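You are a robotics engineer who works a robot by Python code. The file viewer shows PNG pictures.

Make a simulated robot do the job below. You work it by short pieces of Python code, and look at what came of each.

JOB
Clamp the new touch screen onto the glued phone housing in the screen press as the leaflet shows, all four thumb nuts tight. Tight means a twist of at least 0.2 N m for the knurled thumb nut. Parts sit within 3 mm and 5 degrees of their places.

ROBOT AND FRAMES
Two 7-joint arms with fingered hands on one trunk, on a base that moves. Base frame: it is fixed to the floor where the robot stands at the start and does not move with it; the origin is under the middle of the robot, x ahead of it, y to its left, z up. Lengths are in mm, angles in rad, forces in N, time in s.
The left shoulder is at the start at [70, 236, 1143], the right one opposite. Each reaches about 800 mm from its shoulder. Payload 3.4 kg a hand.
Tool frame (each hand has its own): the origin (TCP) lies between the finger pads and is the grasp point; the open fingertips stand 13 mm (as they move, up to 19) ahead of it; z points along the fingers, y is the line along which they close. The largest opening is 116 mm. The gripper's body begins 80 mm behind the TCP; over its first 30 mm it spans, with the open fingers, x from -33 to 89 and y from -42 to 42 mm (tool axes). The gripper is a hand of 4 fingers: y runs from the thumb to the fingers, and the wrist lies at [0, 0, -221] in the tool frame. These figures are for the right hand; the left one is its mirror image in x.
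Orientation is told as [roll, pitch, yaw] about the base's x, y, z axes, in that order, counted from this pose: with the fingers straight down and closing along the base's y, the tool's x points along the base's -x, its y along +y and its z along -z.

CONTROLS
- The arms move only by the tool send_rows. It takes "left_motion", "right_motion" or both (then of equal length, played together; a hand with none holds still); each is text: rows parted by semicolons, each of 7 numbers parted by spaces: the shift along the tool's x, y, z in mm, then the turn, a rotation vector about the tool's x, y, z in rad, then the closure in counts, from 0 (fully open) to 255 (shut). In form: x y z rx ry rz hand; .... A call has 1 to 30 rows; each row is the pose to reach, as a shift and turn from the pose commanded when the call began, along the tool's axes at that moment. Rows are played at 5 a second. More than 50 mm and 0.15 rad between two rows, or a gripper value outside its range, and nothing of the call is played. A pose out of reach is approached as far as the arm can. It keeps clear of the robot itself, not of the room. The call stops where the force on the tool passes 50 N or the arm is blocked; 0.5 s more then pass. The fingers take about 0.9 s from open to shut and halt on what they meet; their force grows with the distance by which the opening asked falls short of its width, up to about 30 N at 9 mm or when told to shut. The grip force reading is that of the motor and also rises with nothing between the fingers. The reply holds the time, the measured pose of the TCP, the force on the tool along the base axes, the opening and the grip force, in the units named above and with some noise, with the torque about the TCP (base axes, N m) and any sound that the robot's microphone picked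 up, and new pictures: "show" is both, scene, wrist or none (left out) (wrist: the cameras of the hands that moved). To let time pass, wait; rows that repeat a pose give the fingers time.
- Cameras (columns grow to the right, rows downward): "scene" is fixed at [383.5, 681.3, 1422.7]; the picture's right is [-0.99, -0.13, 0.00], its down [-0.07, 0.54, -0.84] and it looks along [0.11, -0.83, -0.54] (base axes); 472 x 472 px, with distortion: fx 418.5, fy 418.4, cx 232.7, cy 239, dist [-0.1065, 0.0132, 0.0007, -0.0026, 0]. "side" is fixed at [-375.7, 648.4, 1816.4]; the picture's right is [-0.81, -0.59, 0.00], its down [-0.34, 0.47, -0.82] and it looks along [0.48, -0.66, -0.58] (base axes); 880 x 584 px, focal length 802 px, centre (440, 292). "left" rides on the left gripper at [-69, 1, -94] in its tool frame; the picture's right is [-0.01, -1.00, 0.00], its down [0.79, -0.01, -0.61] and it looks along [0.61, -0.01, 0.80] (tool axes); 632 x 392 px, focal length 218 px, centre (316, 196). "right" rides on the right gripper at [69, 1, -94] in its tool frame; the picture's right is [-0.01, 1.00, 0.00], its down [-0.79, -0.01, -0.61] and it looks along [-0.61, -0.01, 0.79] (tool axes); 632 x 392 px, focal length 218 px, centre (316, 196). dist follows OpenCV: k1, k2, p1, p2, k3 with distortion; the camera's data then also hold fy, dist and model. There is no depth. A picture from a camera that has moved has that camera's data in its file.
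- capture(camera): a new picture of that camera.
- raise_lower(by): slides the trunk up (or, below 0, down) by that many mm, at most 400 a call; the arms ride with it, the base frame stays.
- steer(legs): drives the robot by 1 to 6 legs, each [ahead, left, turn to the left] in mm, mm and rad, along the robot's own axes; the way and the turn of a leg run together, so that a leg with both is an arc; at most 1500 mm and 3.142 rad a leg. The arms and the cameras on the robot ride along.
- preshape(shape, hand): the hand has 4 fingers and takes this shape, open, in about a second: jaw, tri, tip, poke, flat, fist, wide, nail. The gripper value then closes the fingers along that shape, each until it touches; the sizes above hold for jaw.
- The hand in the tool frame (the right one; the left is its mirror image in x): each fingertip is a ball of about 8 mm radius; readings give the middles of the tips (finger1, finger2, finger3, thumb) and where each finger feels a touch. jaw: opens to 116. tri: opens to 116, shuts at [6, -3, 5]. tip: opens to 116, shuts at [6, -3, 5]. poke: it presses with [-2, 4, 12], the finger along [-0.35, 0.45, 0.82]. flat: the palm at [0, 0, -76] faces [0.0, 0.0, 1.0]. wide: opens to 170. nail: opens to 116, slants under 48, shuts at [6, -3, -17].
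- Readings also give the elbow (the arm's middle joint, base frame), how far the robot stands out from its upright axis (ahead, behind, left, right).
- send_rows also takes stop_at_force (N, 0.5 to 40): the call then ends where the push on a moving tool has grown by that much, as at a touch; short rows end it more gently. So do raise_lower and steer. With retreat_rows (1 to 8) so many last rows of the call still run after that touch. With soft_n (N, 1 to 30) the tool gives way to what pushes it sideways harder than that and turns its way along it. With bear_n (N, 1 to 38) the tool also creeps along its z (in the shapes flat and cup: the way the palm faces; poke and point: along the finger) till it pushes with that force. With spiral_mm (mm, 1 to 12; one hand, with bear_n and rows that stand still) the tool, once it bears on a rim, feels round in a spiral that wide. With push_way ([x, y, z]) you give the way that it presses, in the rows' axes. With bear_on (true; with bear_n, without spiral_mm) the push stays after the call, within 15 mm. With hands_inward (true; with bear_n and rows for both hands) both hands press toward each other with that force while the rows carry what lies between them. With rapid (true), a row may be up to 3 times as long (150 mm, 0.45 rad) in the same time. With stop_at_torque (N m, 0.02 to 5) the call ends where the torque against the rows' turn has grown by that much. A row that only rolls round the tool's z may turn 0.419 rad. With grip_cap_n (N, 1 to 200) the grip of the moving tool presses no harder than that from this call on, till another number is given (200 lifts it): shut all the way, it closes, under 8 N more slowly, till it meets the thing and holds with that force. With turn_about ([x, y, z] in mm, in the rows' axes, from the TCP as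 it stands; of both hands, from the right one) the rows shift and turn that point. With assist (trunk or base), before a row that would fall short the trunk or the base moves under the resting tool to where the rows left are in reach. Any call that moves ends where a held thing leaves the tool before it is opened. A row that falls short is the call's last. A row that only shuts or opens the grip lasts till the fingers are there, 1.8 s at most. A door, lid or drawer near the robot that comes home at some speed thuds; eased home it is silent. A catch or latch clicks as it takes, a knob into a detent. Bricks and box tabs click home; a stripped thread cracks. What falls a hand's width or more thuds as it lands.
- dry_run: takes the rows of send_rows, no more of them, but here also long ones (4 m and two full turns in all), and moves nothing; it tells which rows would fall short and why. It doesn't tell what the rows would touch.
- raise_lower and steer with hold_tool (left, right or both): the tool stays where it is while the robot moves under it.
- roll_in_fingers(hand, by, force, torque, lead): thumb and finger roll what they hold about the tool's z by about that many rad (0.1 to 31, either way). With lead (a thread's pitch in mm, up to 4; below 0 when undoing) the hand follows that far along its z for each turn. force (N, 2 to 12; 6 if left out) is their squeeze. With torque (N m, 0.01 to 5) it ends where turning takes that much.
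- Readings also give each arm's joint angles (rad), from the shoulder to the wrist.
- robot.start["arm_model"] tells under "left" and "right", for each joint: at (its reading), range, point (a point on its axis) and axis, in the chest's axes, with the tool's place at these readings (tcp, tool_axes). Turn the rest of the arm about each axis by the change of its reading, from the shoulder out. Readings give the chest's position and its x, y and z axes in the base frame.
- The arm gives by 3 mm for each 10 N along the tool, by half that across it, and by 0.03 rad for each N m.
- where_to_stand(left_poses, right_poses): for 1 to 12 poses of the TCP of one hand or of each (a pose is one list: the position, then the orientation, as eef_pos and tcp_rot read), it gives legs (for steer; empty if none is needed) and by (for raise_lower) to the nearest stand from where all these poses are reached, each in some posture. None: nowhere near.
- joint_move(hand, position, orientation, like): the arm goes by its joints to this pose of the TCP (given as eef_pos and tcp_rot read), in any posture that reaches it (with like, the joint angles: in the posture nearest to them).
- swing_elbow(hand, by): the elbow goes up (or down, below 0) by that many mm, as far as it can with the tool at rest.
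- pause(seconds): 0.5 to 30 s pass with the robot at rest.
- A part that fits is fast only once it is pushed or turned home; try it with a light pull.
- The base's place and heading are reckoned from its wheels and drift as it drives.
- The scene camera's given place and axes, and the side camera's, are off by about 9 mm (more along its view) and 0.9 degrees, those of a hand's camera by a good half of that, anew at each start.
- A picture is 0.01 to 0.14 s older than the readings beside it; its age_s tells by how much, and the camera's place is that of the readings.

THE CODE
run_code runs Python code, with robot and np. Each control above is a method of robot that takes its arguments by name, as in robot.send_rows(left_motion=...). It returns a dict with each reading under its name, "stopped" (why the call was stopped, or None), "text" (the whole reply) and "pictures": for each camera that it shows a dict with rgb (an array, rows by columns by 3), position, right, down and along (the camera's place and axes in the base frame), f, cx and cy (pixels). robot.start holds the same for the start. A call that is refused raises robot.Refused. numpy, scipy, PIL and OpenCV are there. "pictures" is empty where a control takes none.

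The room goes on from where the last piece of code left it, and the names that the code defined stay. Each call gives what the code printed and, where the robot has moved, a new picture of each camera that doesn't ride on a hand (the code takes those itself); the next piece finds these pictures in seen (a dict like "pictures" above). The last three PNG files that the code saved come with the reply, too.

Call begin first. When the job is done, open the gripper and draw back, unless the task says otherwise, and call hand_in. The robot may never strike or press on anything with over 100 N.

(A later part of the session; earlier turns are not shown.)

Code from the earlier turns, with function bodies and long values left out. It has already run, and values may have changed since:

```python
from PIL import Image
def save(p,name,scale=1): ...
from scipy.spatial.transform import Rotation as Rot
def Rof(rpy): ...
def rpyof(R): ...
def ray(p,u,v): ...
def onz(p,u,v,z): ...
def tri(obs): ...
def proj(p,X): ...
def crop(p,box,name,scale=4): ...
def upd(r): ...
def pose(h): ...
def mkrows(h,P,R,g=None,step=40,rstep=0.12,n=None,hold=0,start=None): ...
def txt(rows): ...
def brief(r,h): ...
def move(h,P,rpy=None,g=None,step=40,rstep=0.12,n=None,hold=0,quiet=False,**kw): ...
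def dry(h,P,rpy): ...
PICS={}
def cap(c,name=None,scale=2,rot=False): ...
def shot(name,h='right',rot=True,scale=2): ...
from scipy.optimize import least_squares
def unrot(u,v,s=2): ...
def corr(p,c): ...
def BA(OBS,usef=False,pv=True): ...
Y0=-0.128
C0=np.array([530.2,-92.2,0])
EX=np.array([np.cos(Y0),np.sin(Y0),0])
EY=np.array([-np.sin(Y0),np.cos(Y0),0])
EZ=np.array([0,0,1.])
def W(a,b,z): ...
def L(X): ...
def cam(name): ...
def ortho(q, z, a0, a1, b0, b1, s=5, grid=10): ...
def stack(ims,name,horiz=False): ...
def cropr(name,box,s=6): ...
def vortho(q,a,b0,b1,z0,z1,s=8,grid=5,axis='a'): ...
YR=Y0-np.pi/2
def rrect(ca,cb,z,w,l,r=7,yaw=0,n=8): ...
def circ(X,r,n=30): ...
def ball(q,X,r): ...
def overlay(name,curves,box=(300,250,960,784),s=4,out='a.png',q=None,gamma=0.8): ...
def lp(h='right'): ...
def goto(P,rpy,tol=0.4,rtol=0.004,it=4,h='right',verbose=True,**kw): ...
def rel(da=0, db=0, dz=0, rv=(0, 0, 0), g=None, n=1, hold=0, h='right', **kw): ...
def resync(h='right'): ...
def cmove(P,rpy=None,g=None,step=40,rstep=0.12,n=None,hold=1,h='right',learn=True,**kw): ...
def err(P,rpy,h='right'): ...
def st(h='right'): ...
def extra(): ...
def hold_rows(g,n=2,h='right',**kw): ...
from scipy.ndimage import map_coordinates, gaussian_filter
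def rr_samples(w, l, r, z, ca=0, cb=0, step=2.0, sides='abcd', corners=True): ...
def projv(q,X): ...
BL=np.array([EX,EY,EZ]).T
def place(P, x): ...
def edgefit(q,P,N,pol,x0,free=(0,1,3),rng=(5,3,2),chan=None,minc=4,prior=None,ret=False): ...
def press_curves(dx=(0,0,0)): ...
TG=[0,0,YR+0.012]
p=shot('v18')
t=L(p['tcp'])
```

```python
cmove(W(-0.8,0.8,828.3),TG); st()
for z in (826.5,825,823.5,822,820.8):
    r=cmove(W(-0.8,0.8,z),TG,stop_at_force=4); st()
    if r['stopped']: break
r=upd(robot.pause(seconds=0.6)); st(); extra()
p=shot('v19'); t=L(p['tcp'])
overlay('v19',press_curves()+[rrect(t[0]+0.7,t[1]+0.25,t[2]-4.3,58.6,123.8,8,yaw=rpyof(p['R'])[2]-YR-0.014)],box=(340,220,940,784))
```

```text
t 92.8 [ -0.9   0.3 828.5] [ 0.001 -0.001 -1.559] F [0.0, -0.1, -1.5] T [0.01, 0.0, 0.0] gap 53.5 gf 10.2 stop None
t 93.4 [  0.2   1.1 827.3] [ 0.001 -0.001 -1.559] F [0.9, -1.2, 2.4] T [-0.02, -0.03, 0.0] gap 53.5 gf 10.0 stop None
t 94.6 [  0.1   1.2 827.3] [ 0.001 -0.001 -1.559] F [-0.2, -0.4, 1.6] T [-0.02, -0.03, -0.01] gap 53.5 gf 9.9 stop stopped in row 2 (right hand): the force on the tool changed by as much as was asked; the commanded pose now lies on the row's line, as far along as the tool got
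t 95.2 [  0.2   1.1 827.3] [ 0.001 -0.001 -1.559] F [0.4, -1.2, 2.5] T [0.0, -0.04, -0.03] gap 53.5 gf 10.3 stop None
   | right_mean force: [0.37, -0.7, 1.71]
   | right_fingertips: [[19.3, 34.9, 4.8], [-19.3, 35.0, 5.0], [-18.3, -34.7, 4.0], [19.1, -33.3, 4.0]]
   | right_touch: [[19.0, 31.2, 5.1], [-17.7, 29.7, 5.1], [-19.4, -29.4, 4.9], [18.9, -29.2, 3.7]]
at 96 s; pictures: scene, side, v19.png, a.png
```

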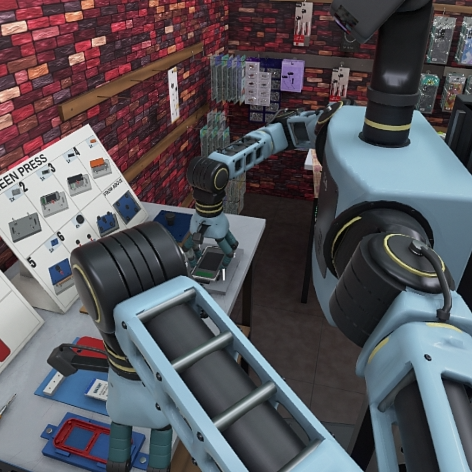

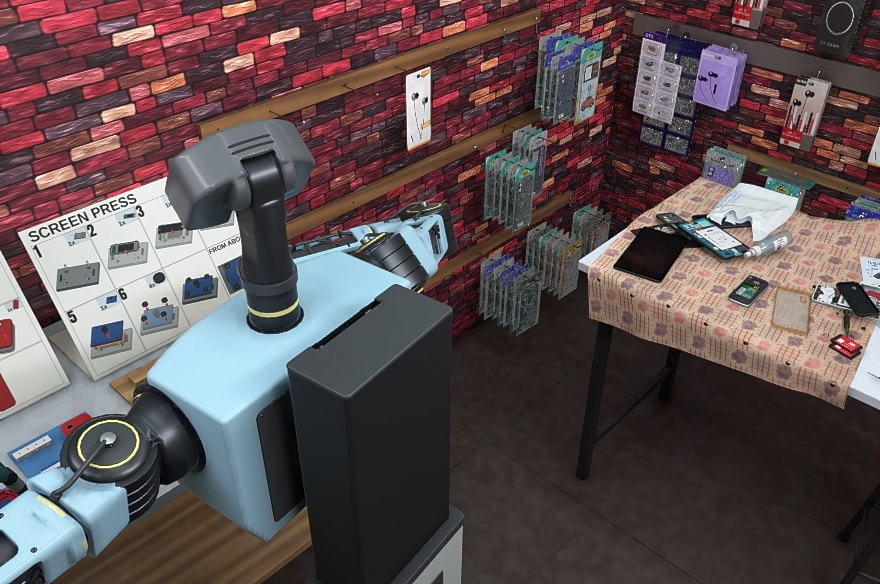

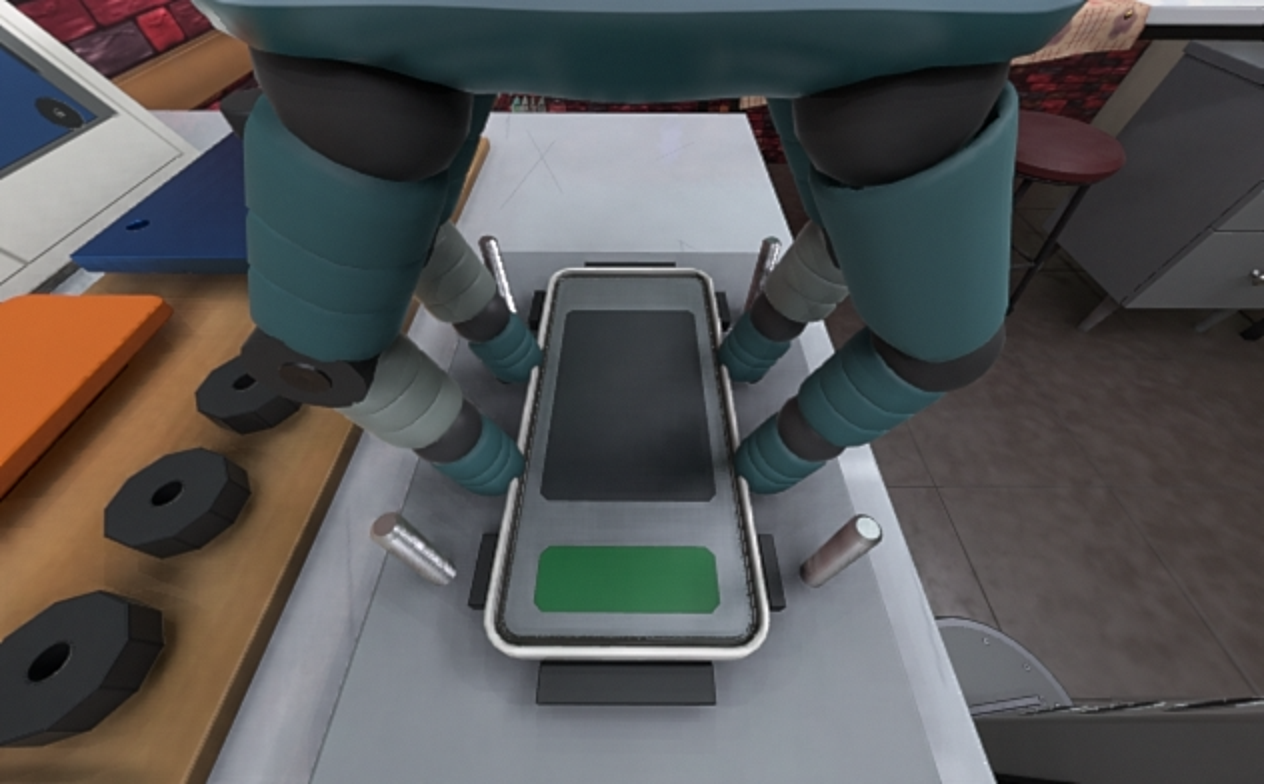

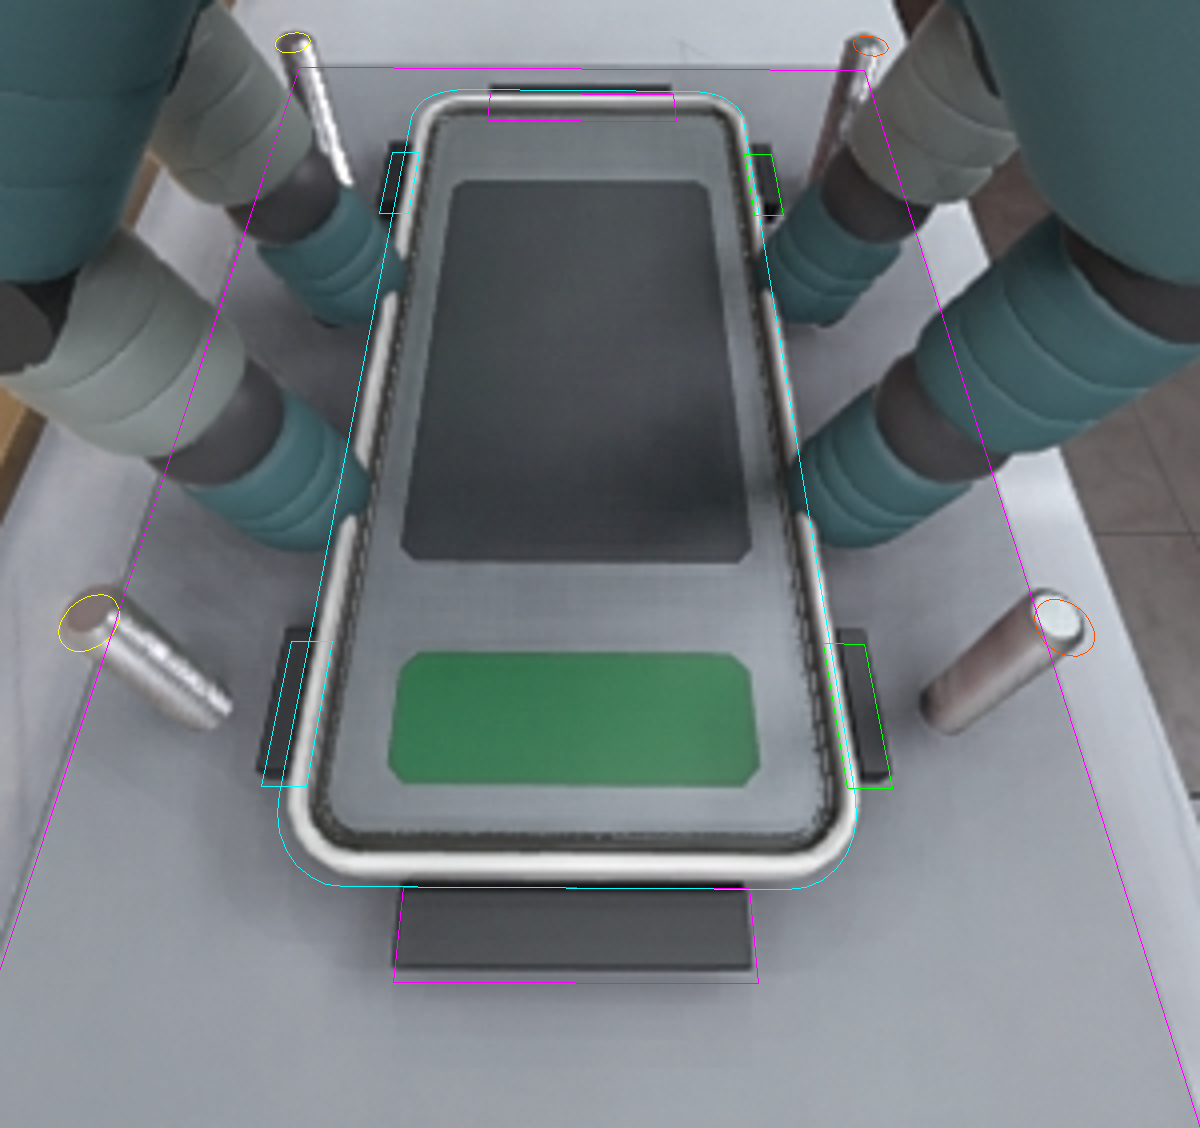

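```python
def FT(n=4,h='right'):
    F=[];T=[];Pp=[]
    for i in range(n):
        r=upd(robot.pause(seconds=0.5)); F.append(r[h+'_force']);T.append(r[h+'_torque']);Pp.append(L(r[h+'_eef_pos']))
    F=np.mean(F,0)@BL;T=np.mean(T,0)@BL
    print('pos',np.mean(Pp,0).round(2),'F',F.round(2),'T',T.round(3)); return F,T
FT()
rel(db=-0.6,dz=-0.7,hold=1); FT(); extra()
rel(dz=-0.8,hold=1); FT(); extra()
resync()
shot('v20')
```

```text
pos [  0.14   1.23 827.3 ] F [ 0.7  -0.34  1.72] T [ 0.006 -0.047 -0.015]
pos [ -0.27   0.12 827.  ] F [0.06 0.71 1.15] T [ 0.008 -0.042  0.008]
   | right_mean force: [-0.35, 0.33, 0.72]
   | right_fingertips: [[19.3, 34.9, 4.8], [-19.3, 35.0, 5.0], [-18.3, -34.7, 4.0], [19.1, -33.3, 4.0]]
   | right_touch: [[19.0, 31.1, 5.8], [-16.8, 30.3, 4.7], [-19.4, -30.4, 5.2], [18.4, -29.8, 4.2]]
pos [ -0.4   -0.05 826.8 ] F [ 0.38 -0.78  3.28] T [ 0.    -0.02   0.018]
   | right_mean force: [-0.58, -0.71, 3.45]
   | right_fingertips: [[19.3, 34.9, 4.8], [-19.3, 35.0, 5.0], [-18.3, -34.7, 4.0], [19.1, -33.3, 4.0]]
   | right_touch: [[19.6, 32.1, 6.0], [-18.1, 30.2, 5.4], [-18.1, -30.8, 5.9], [19.3, -28.4, 3.3]]
at 103 s; pictures: scene, side, v20.png
```

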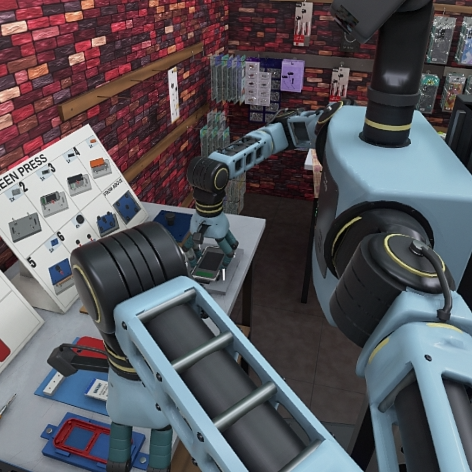

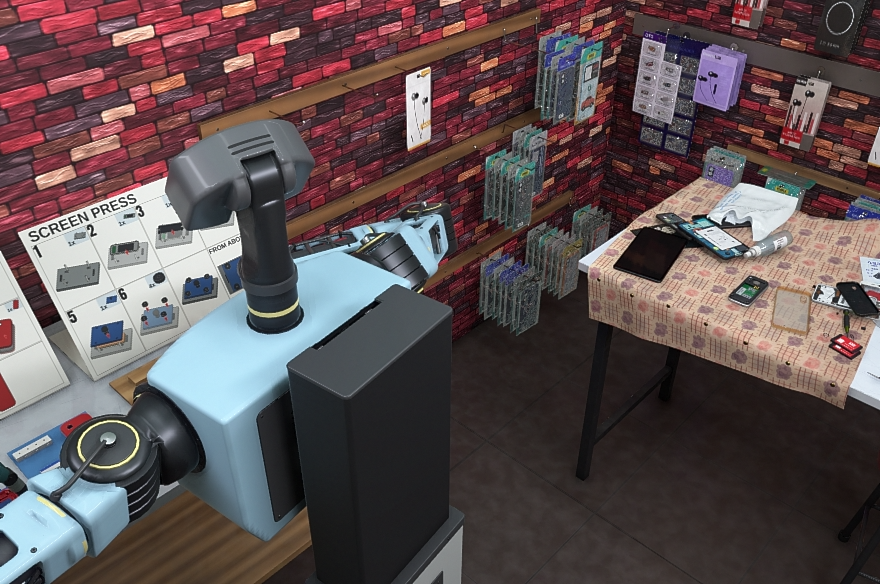

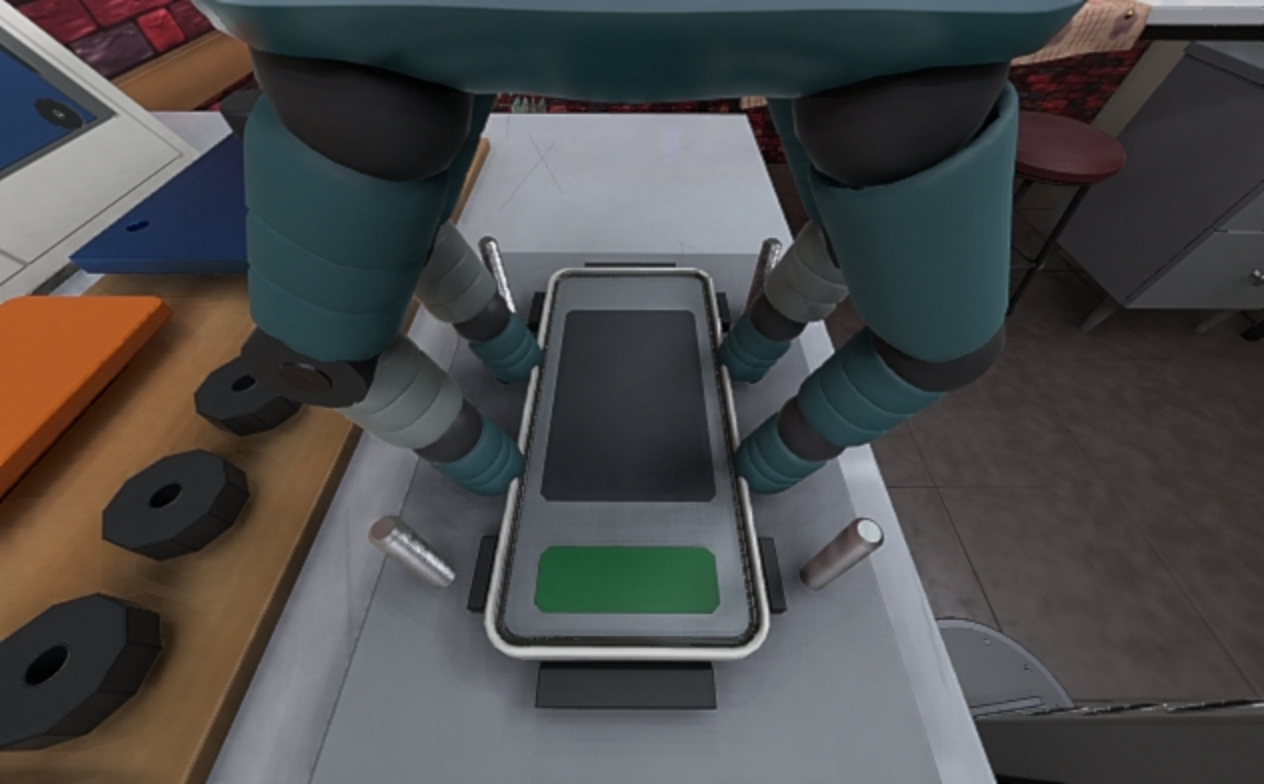

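```python
rel(dz=0.6,hold=1); FT(2)
p=cap('right','tmp',rot=True); 
r=hold_rows(108,3); st(); extra()
p=shot('v21'); t=L(p['tcp'])
overlay('v21',press_curves()+[rrect(0,0,818.3,58.6,123.8,8)],box=(340,220,940,784))
```

```text
pos [ -0.4   -0.05 826.8 ] F [-0.15 -0.42  4.25] T [-0.032 -0.024  0.005]
t 106.5 [ -0.5   0.1 826.7] [ 0.001 -0.001 -1.559] F [-0.5, 0.4, 0.0] T [0.01, 0.01, -0.01] gap 66.8 gf 0.1 stop None
   | right_mean force: [-0.08, 0.11, 0.01]
   | right_fingertips: [[19.4, 41.9, 5.0], [-19.1, 41.2, 4.7], [-18.8, -42.3, 5.1], [19.4, -41.4, 4.3]]
   | right joints allow a turn about the tool's z of: [2.094, -4.189]
at 107 s; pictures: scene, side, tmp.png, v21.png, a.png
```

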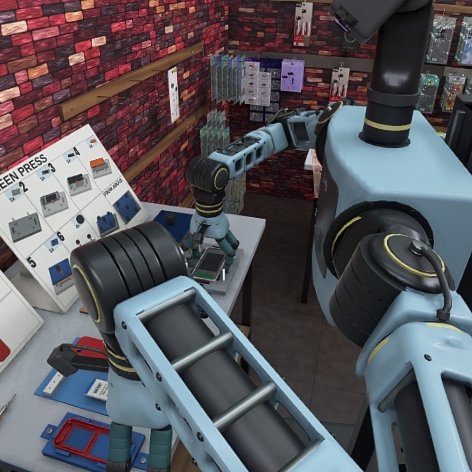

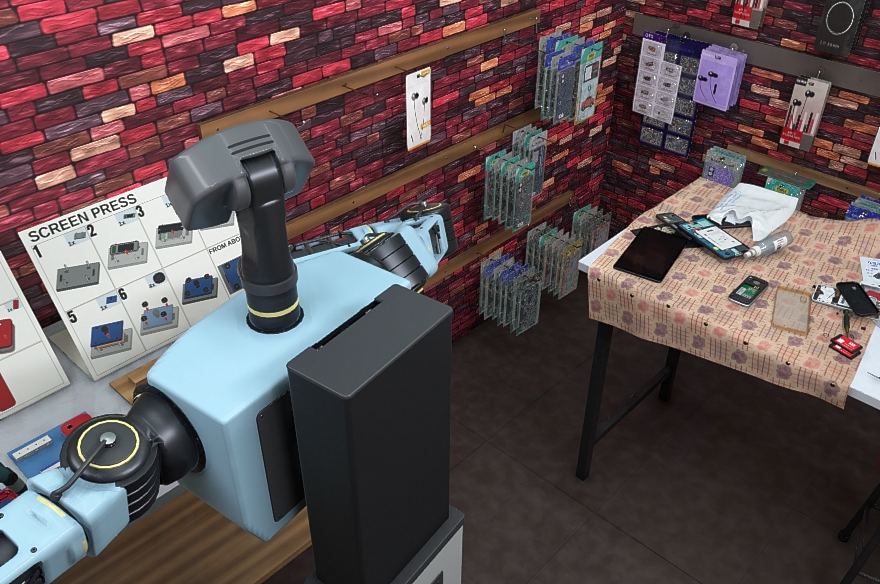

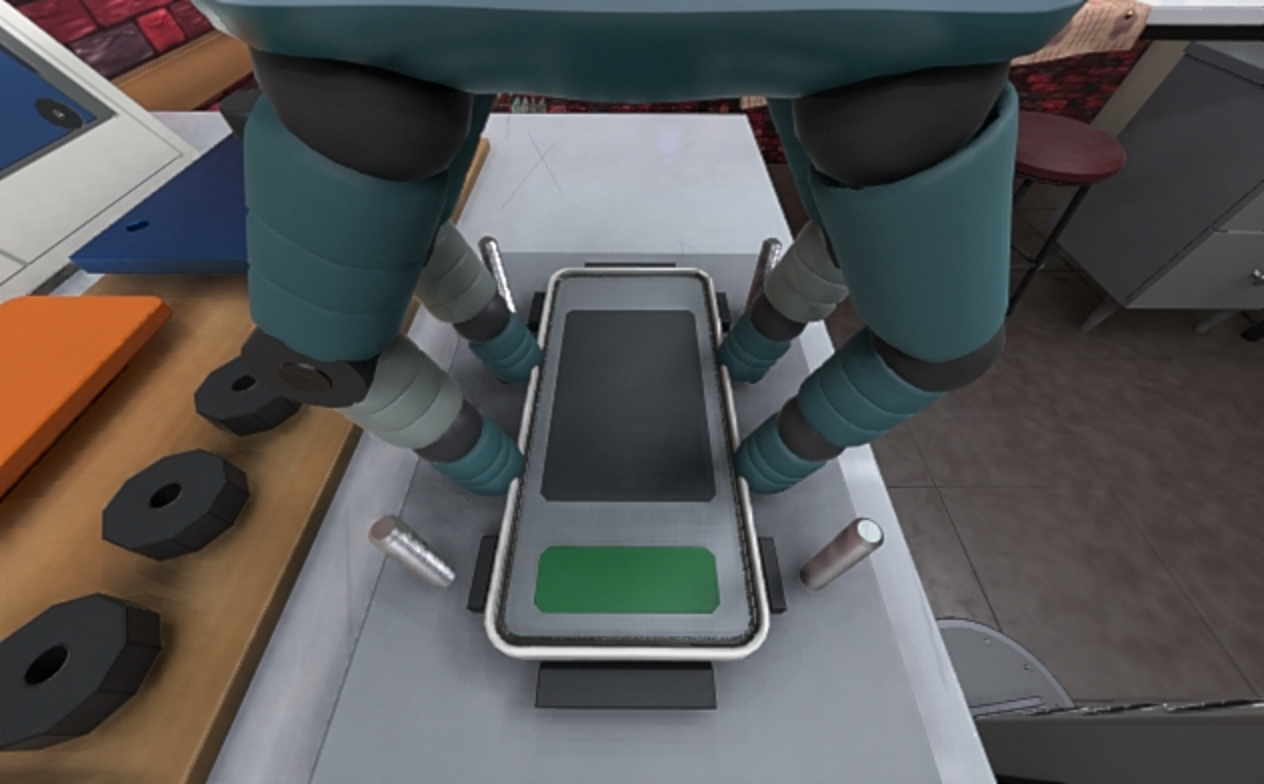

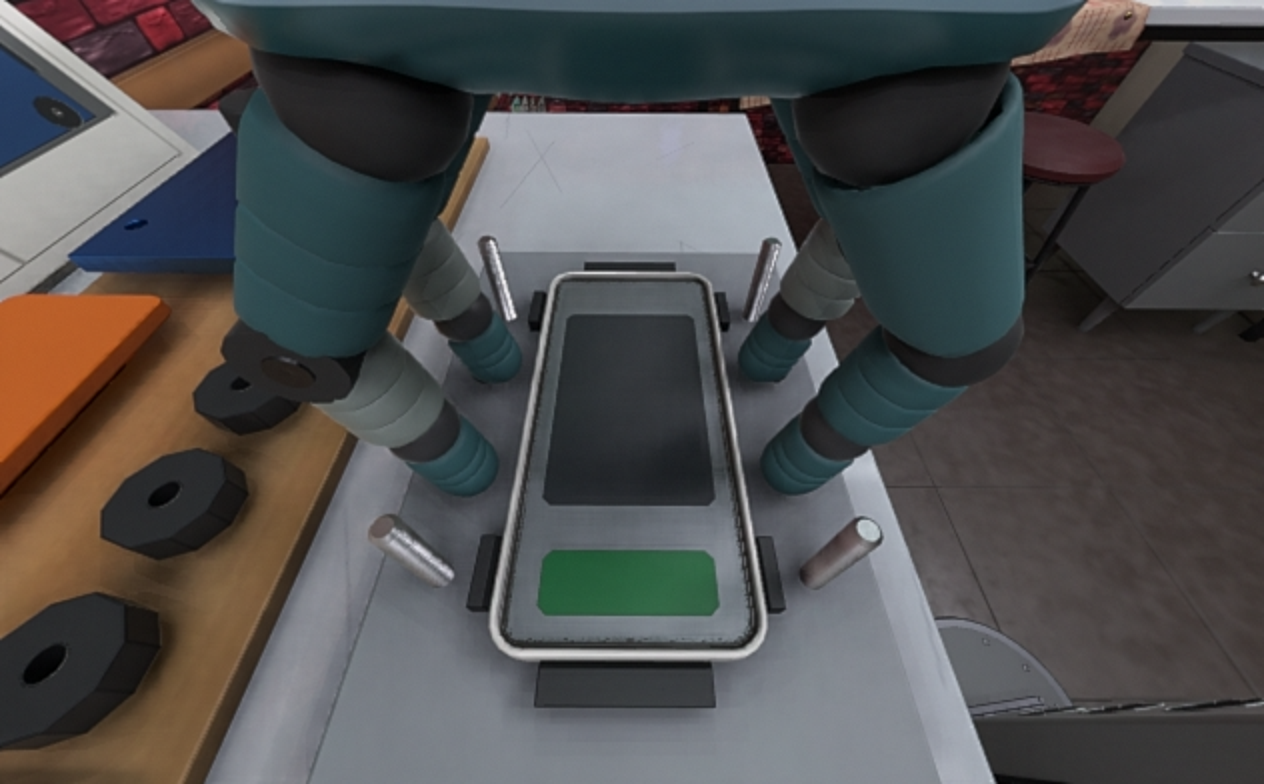

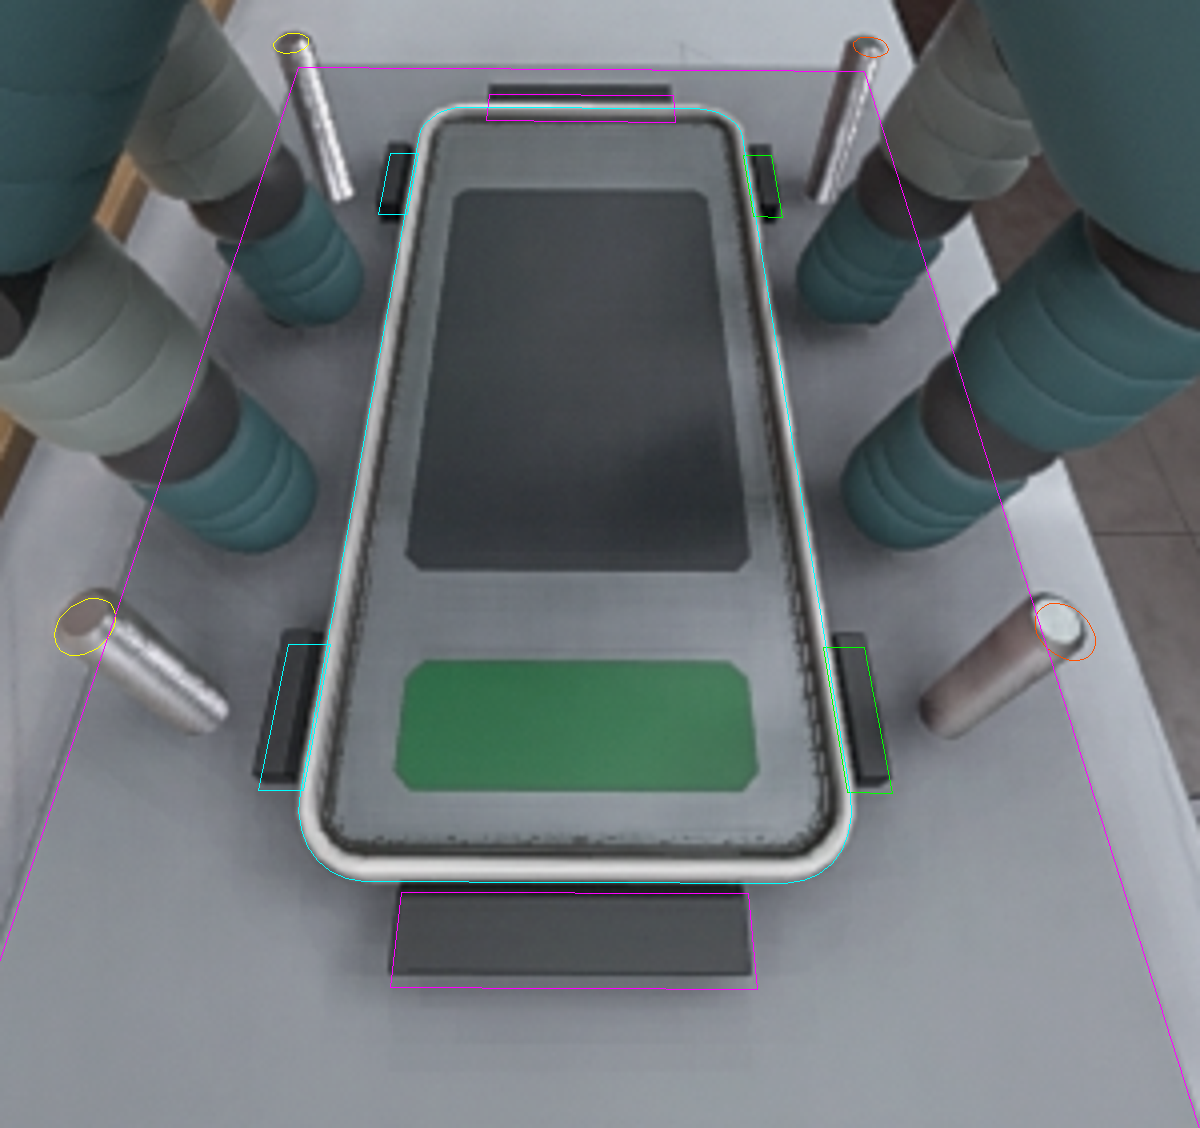

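```python
resync()
cmove(W(0,0,880),[0,0,YR],step=15)
shot('v22')
cmove(W(0,90,880),[0,0,YR],g=60)
shot('v23')
cmove(W(-20,20,900),[0,0,Y0],g=0,rstep=0.14)
cmove(W(-50,0,880),[0,-0.2,Y0])
shot('v24')
for v in ('v22','v23','v24'):
    overlay(v,press_curves()+[rrect(0,0,818.3,58.6,123.8,8)],box=(400,240,900,740),out=v+'o.png',s=4)
stack([Image.open(v+'o.png') for v in ('v22','v23')],'a.png',True)
```

```text
at 115 s; pictures: scene, side, v23o.png, v24o.png, a.png
```

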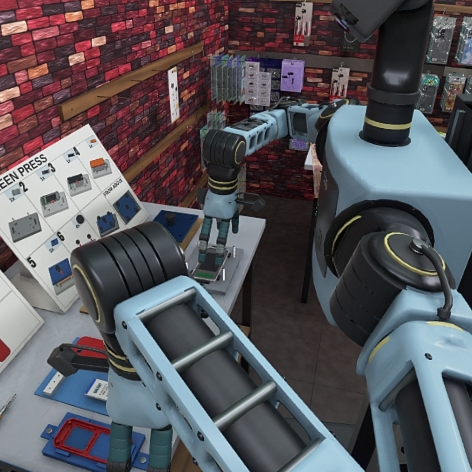

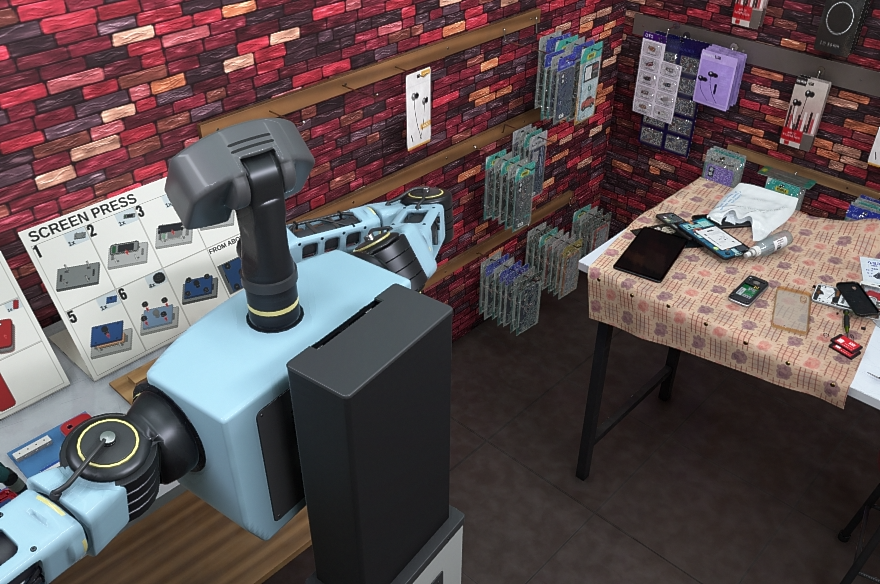

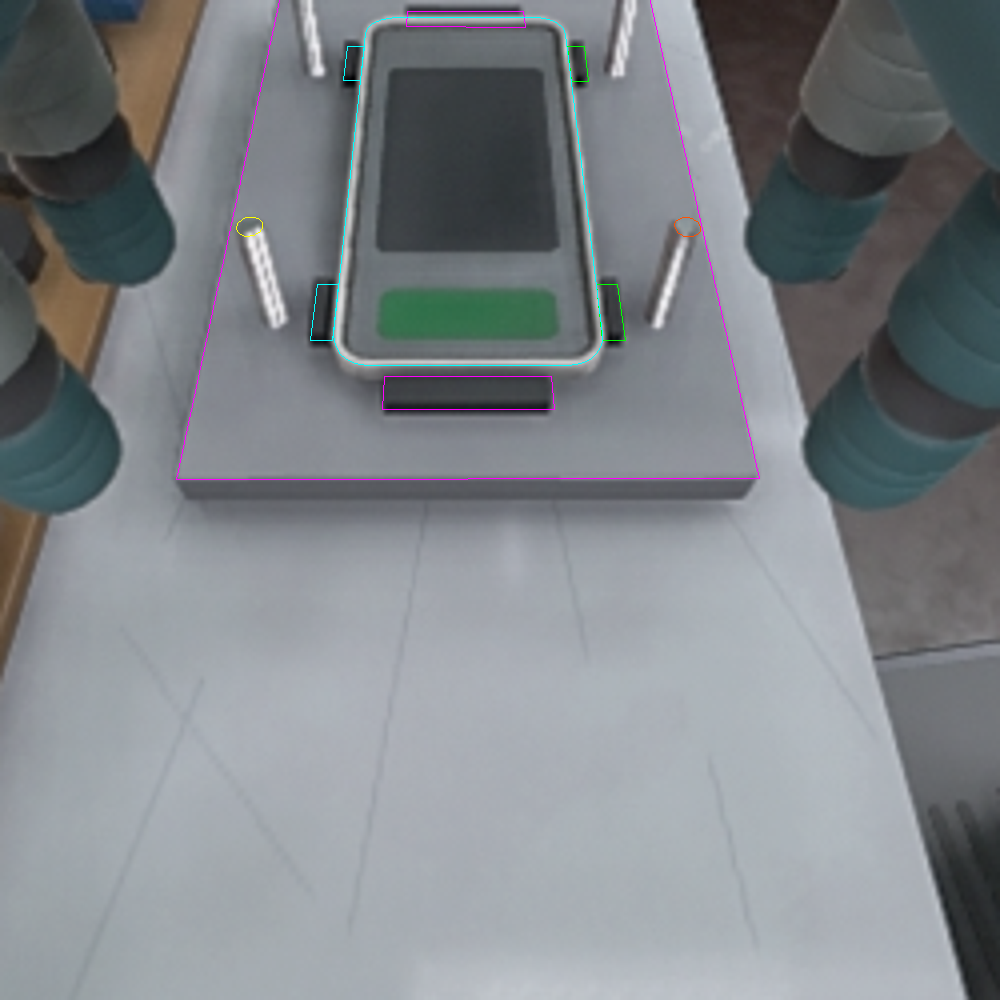

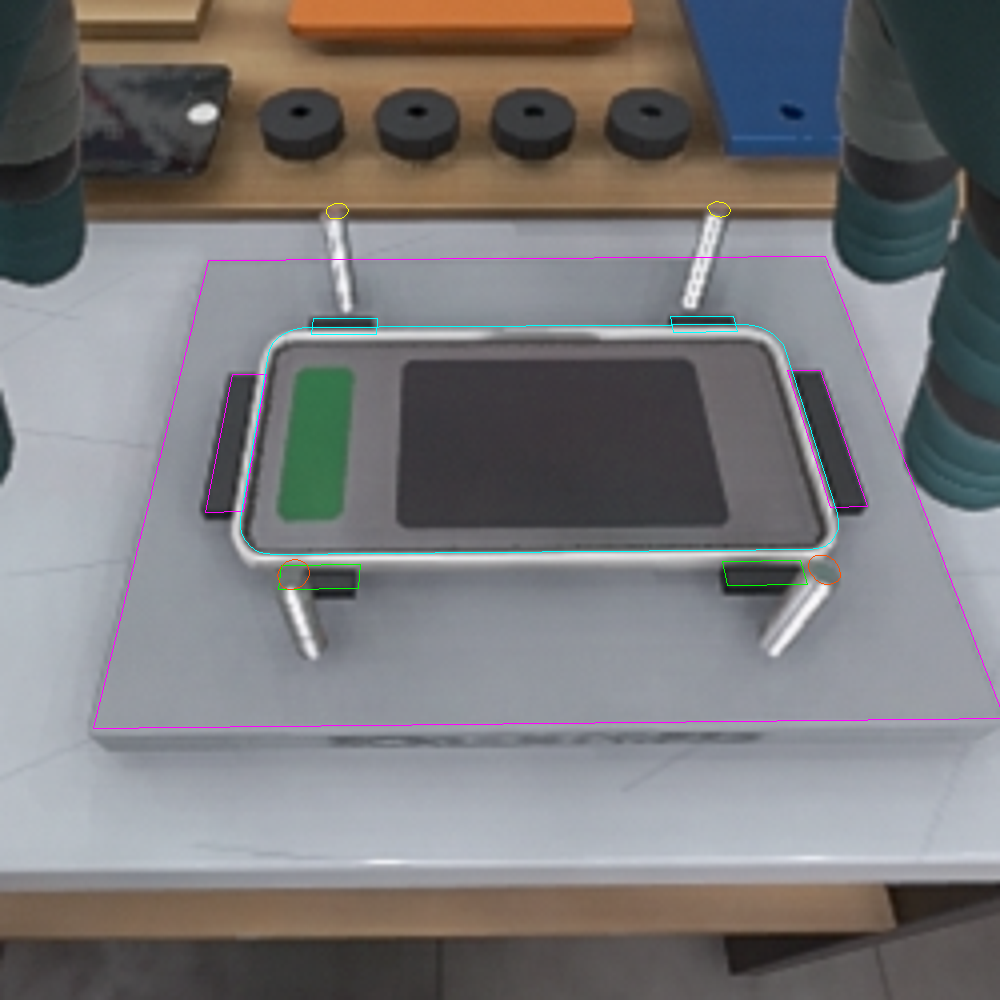

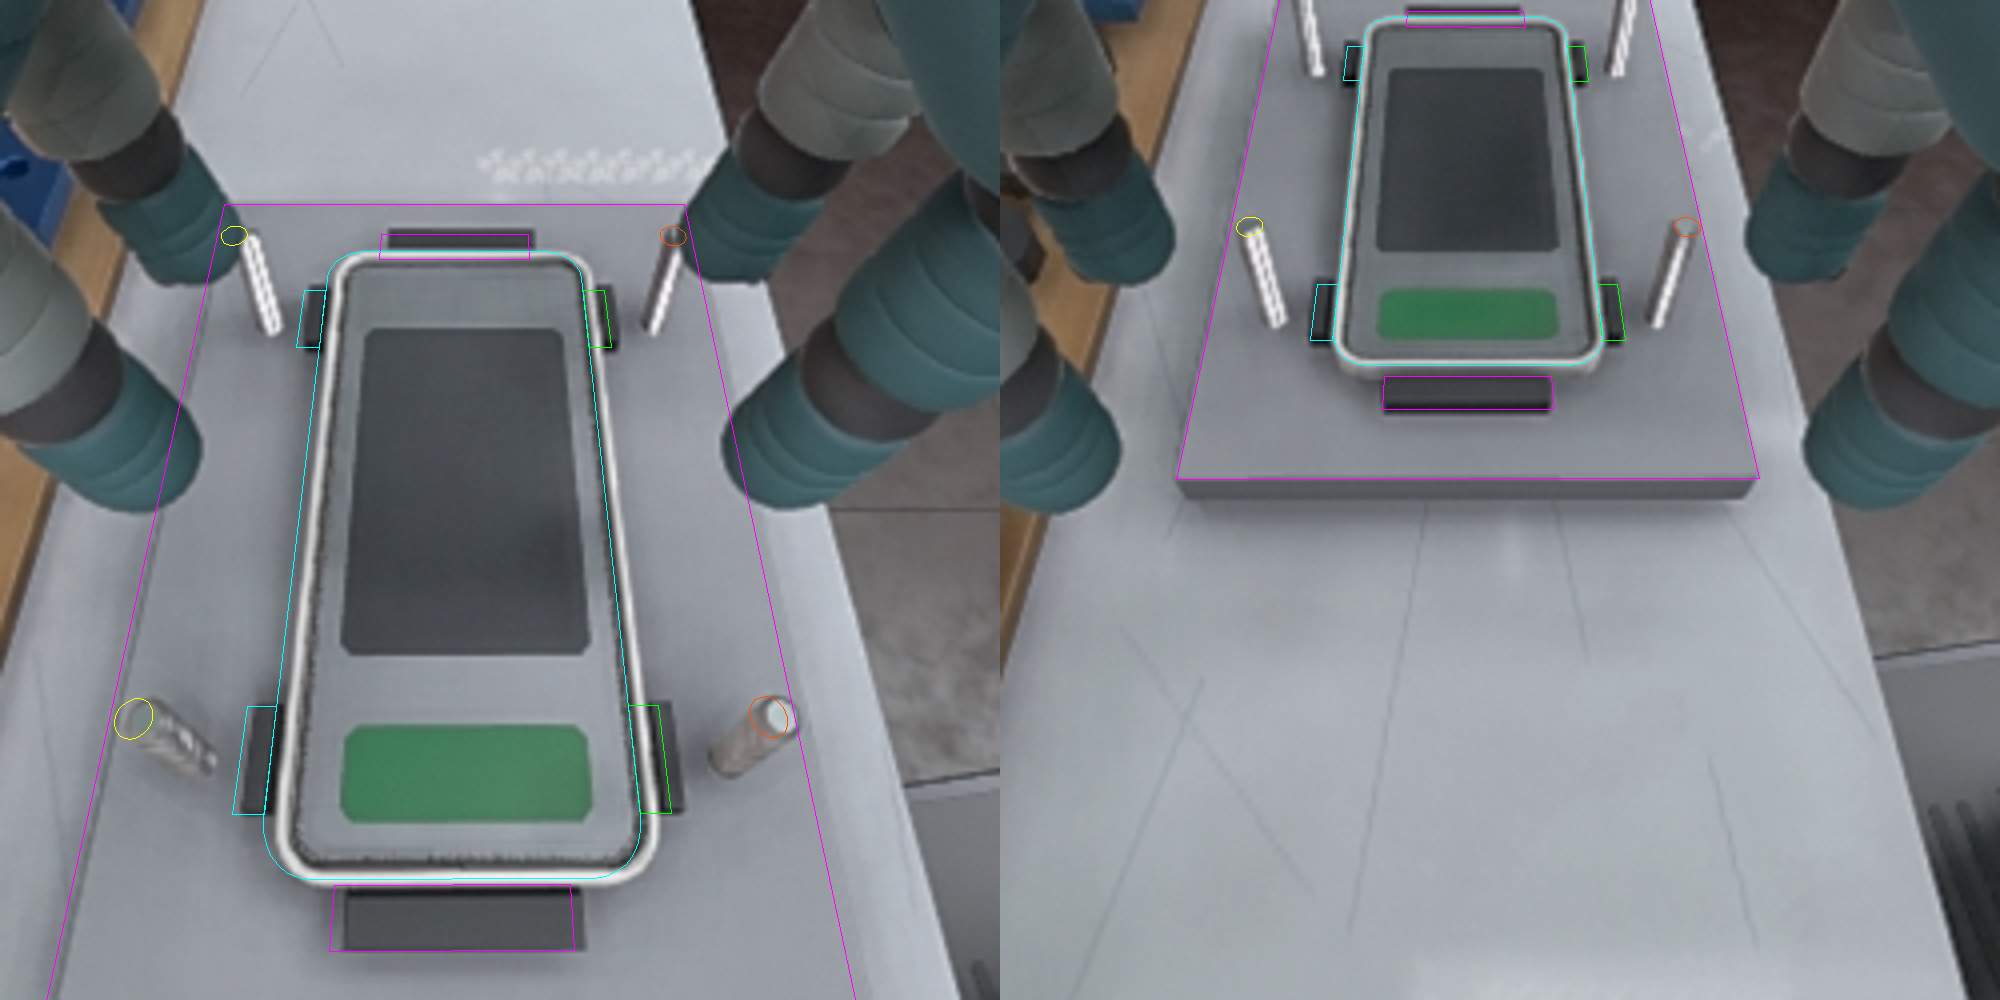

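```python
cmove(W(-20,60,900),[0,0,Y0])
cmove(W(10,170,880),[0,0,YR],g=140,rstep=0.14)
cmove(W(10,170,825),[0,0,YR],step=15); st(); extra()
shot('v25')
r=cmove(W(10,170,806),[0,0,YR],step=1.5,stop_at_force=2.5); st(); FT(2); extra()
shot('v26')
cmove(W(10,170,835),[0,0,YR],step=15); st()
print('table z from press foot', [L(tri([(cam('v23'),*unrot(400+184/2,240+499/2)),(cam('v13'),*unrot(1000,306))])[0])] if 0 else '')
stack([vortho(cam('v26'),84.7,-70,70,790,830,axis='b'),vortho(cam('v25'),84.7,-70,70,790,830,axis='b')],'a.png')
```

```text
t 121.0 [ 18.  176.8 827. ] [-0.078  0.    -1.576] F [-0.9, 0.1, 0.3] T [0.03, -0.02, -0.01] gap 52.3 gf 0.1 stop None
   | right_fingertips: [[19.1, 33.6, 5.9], [-19.7, 33.5, 4.5], [-19.1, -33.9, 3.5], [19.3, -34.2, 3.3]]
   | right joints allow a turn about the tool's z of: [1.745, -4.538]
t 124.0 [ 16.2 176.9 815.6] [-0.07   0.002 -1.575] F [0.5, 0.3, 2.1] T [0.03, -0.07, 0.01] gap 52.3 gf 0.1 stop stopped in row 10 (right hand): the force on the tool changed by as much as was asked; the commanded pose now lies on the row's line, as far along as the tool got
pos [ 16.26 176.82 815.6 ] F [-0.41  1.21  1.2 ] T [-0.003 -0.016  0.015]
   | right_mean force: [-0.02, 0.55, 1.22]
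   | right_fingertips: [[19.1, 33.6, 5.9], [-19.7, 33.5, 4.5], [-19.1, -33.9, 3.5], [19.3, -34.2, 3.3]]
   | right_touch: [[16.3, 37.4, 12.2], [-18.5, 37.1, 13.3], -, -]
t 126.5 [  9.1 169.3 834.9] [ 0.001 -0.005 -1.567] F [-0.4, 0.1, 0.8] T [0.01, 0.02, -0.01] gap 51.9 gf 0.0 stop None
table z from press foot
at 127 s; pictures: scene, side, v25.png, v26.png, a.png
```

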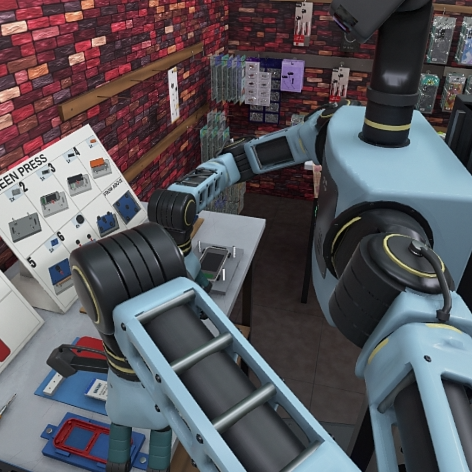

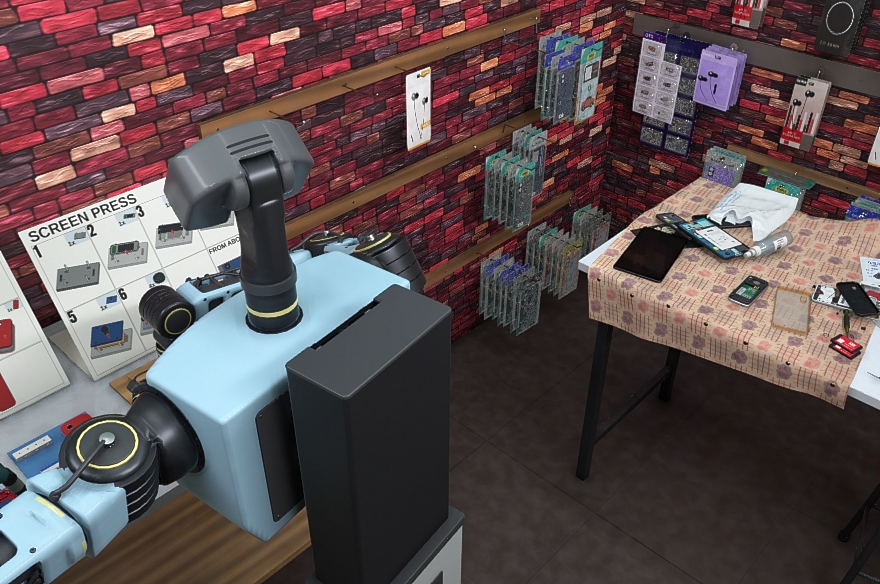

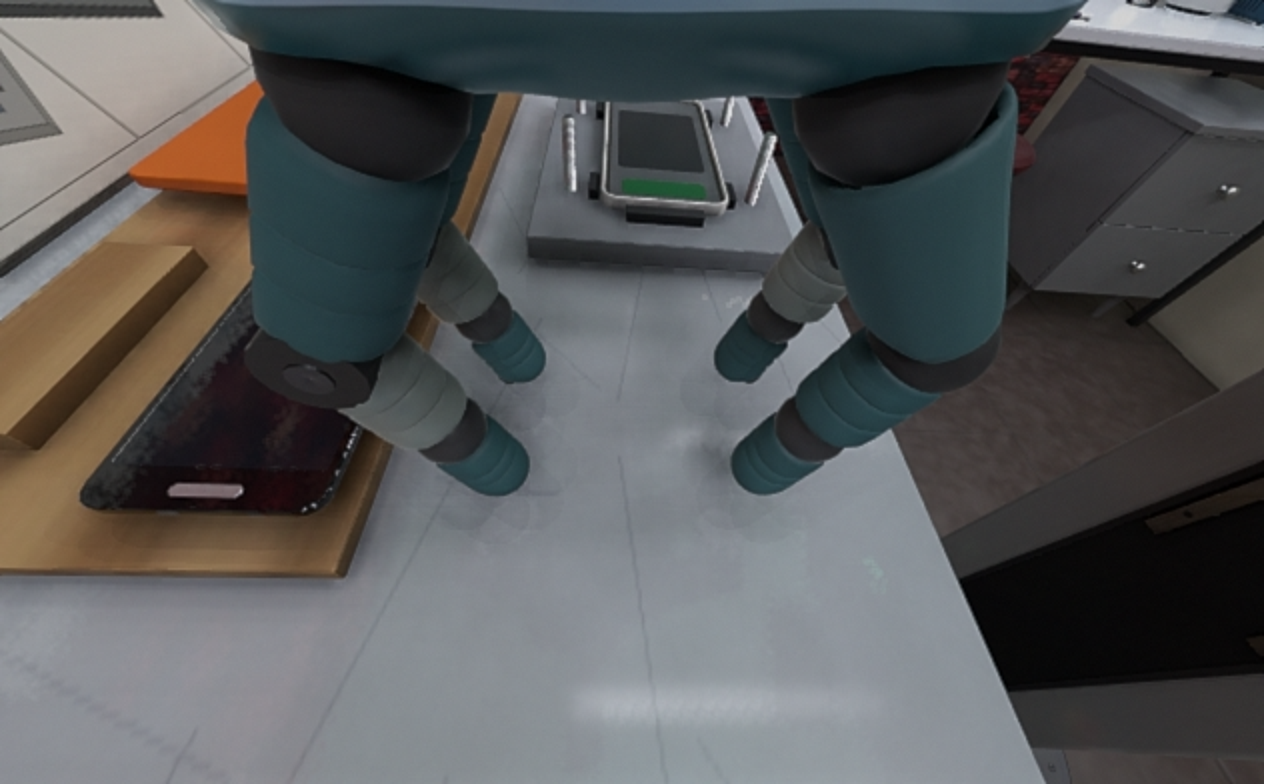

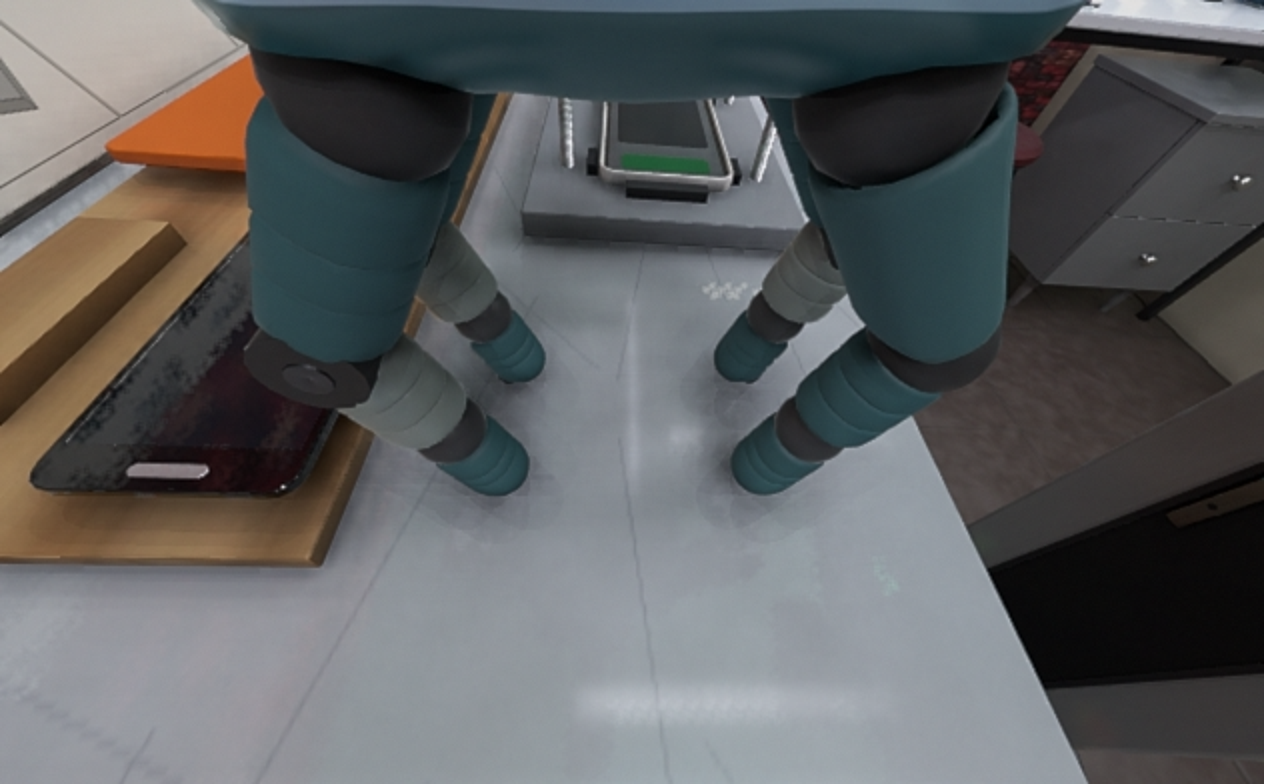

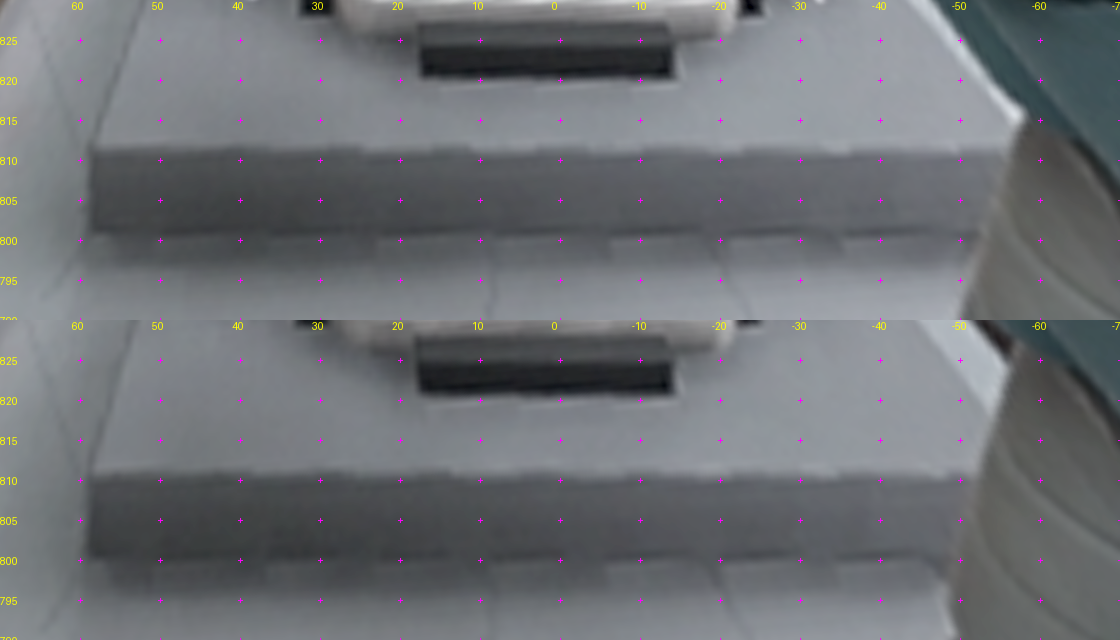

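```python
cmove(W(30,150,900),[0,0,YR])
cmove(W(120,0,950),[0,0,YR]); st()
YL=Y0+np.pi/2+0.35
print(robot.dry_run(left_motion=txt(mkrows('left',W(-50,150,900),Rof([0,0.9,YL]))))['text'])
print(robot.dry_run(left_motion=txt(mkrows('left',W(-30,170,900),Rof([0,0.9,YL-0.2]))))['text'])
```

```text
t 129.2 [119.9   0.1 950.6] [ 0.002  0.    -1.569] F [0.3, 0.1, -0.1] T [-0.03, -0.01, 0.02] gap 51.9 gf 0.0 stop None
every row is in reach
left fingertips at the last pose, as now bent (base frame): [[435.0, 55.0, 882.0], [440.0, 32.0, 912.0], [569.0, 61.0, 912.0], [564.0, 84.0, 882.0]]
every row is in reach
left fingertips at the last pose, as now bent (base frame): [[458.0, 86.0, 882.0], [458.0, 62.0, 912.0], [590.0, 65.0, 912.0], [590.0, 88.0, 882.0]]
at 129 s; pictures: scene, side
```

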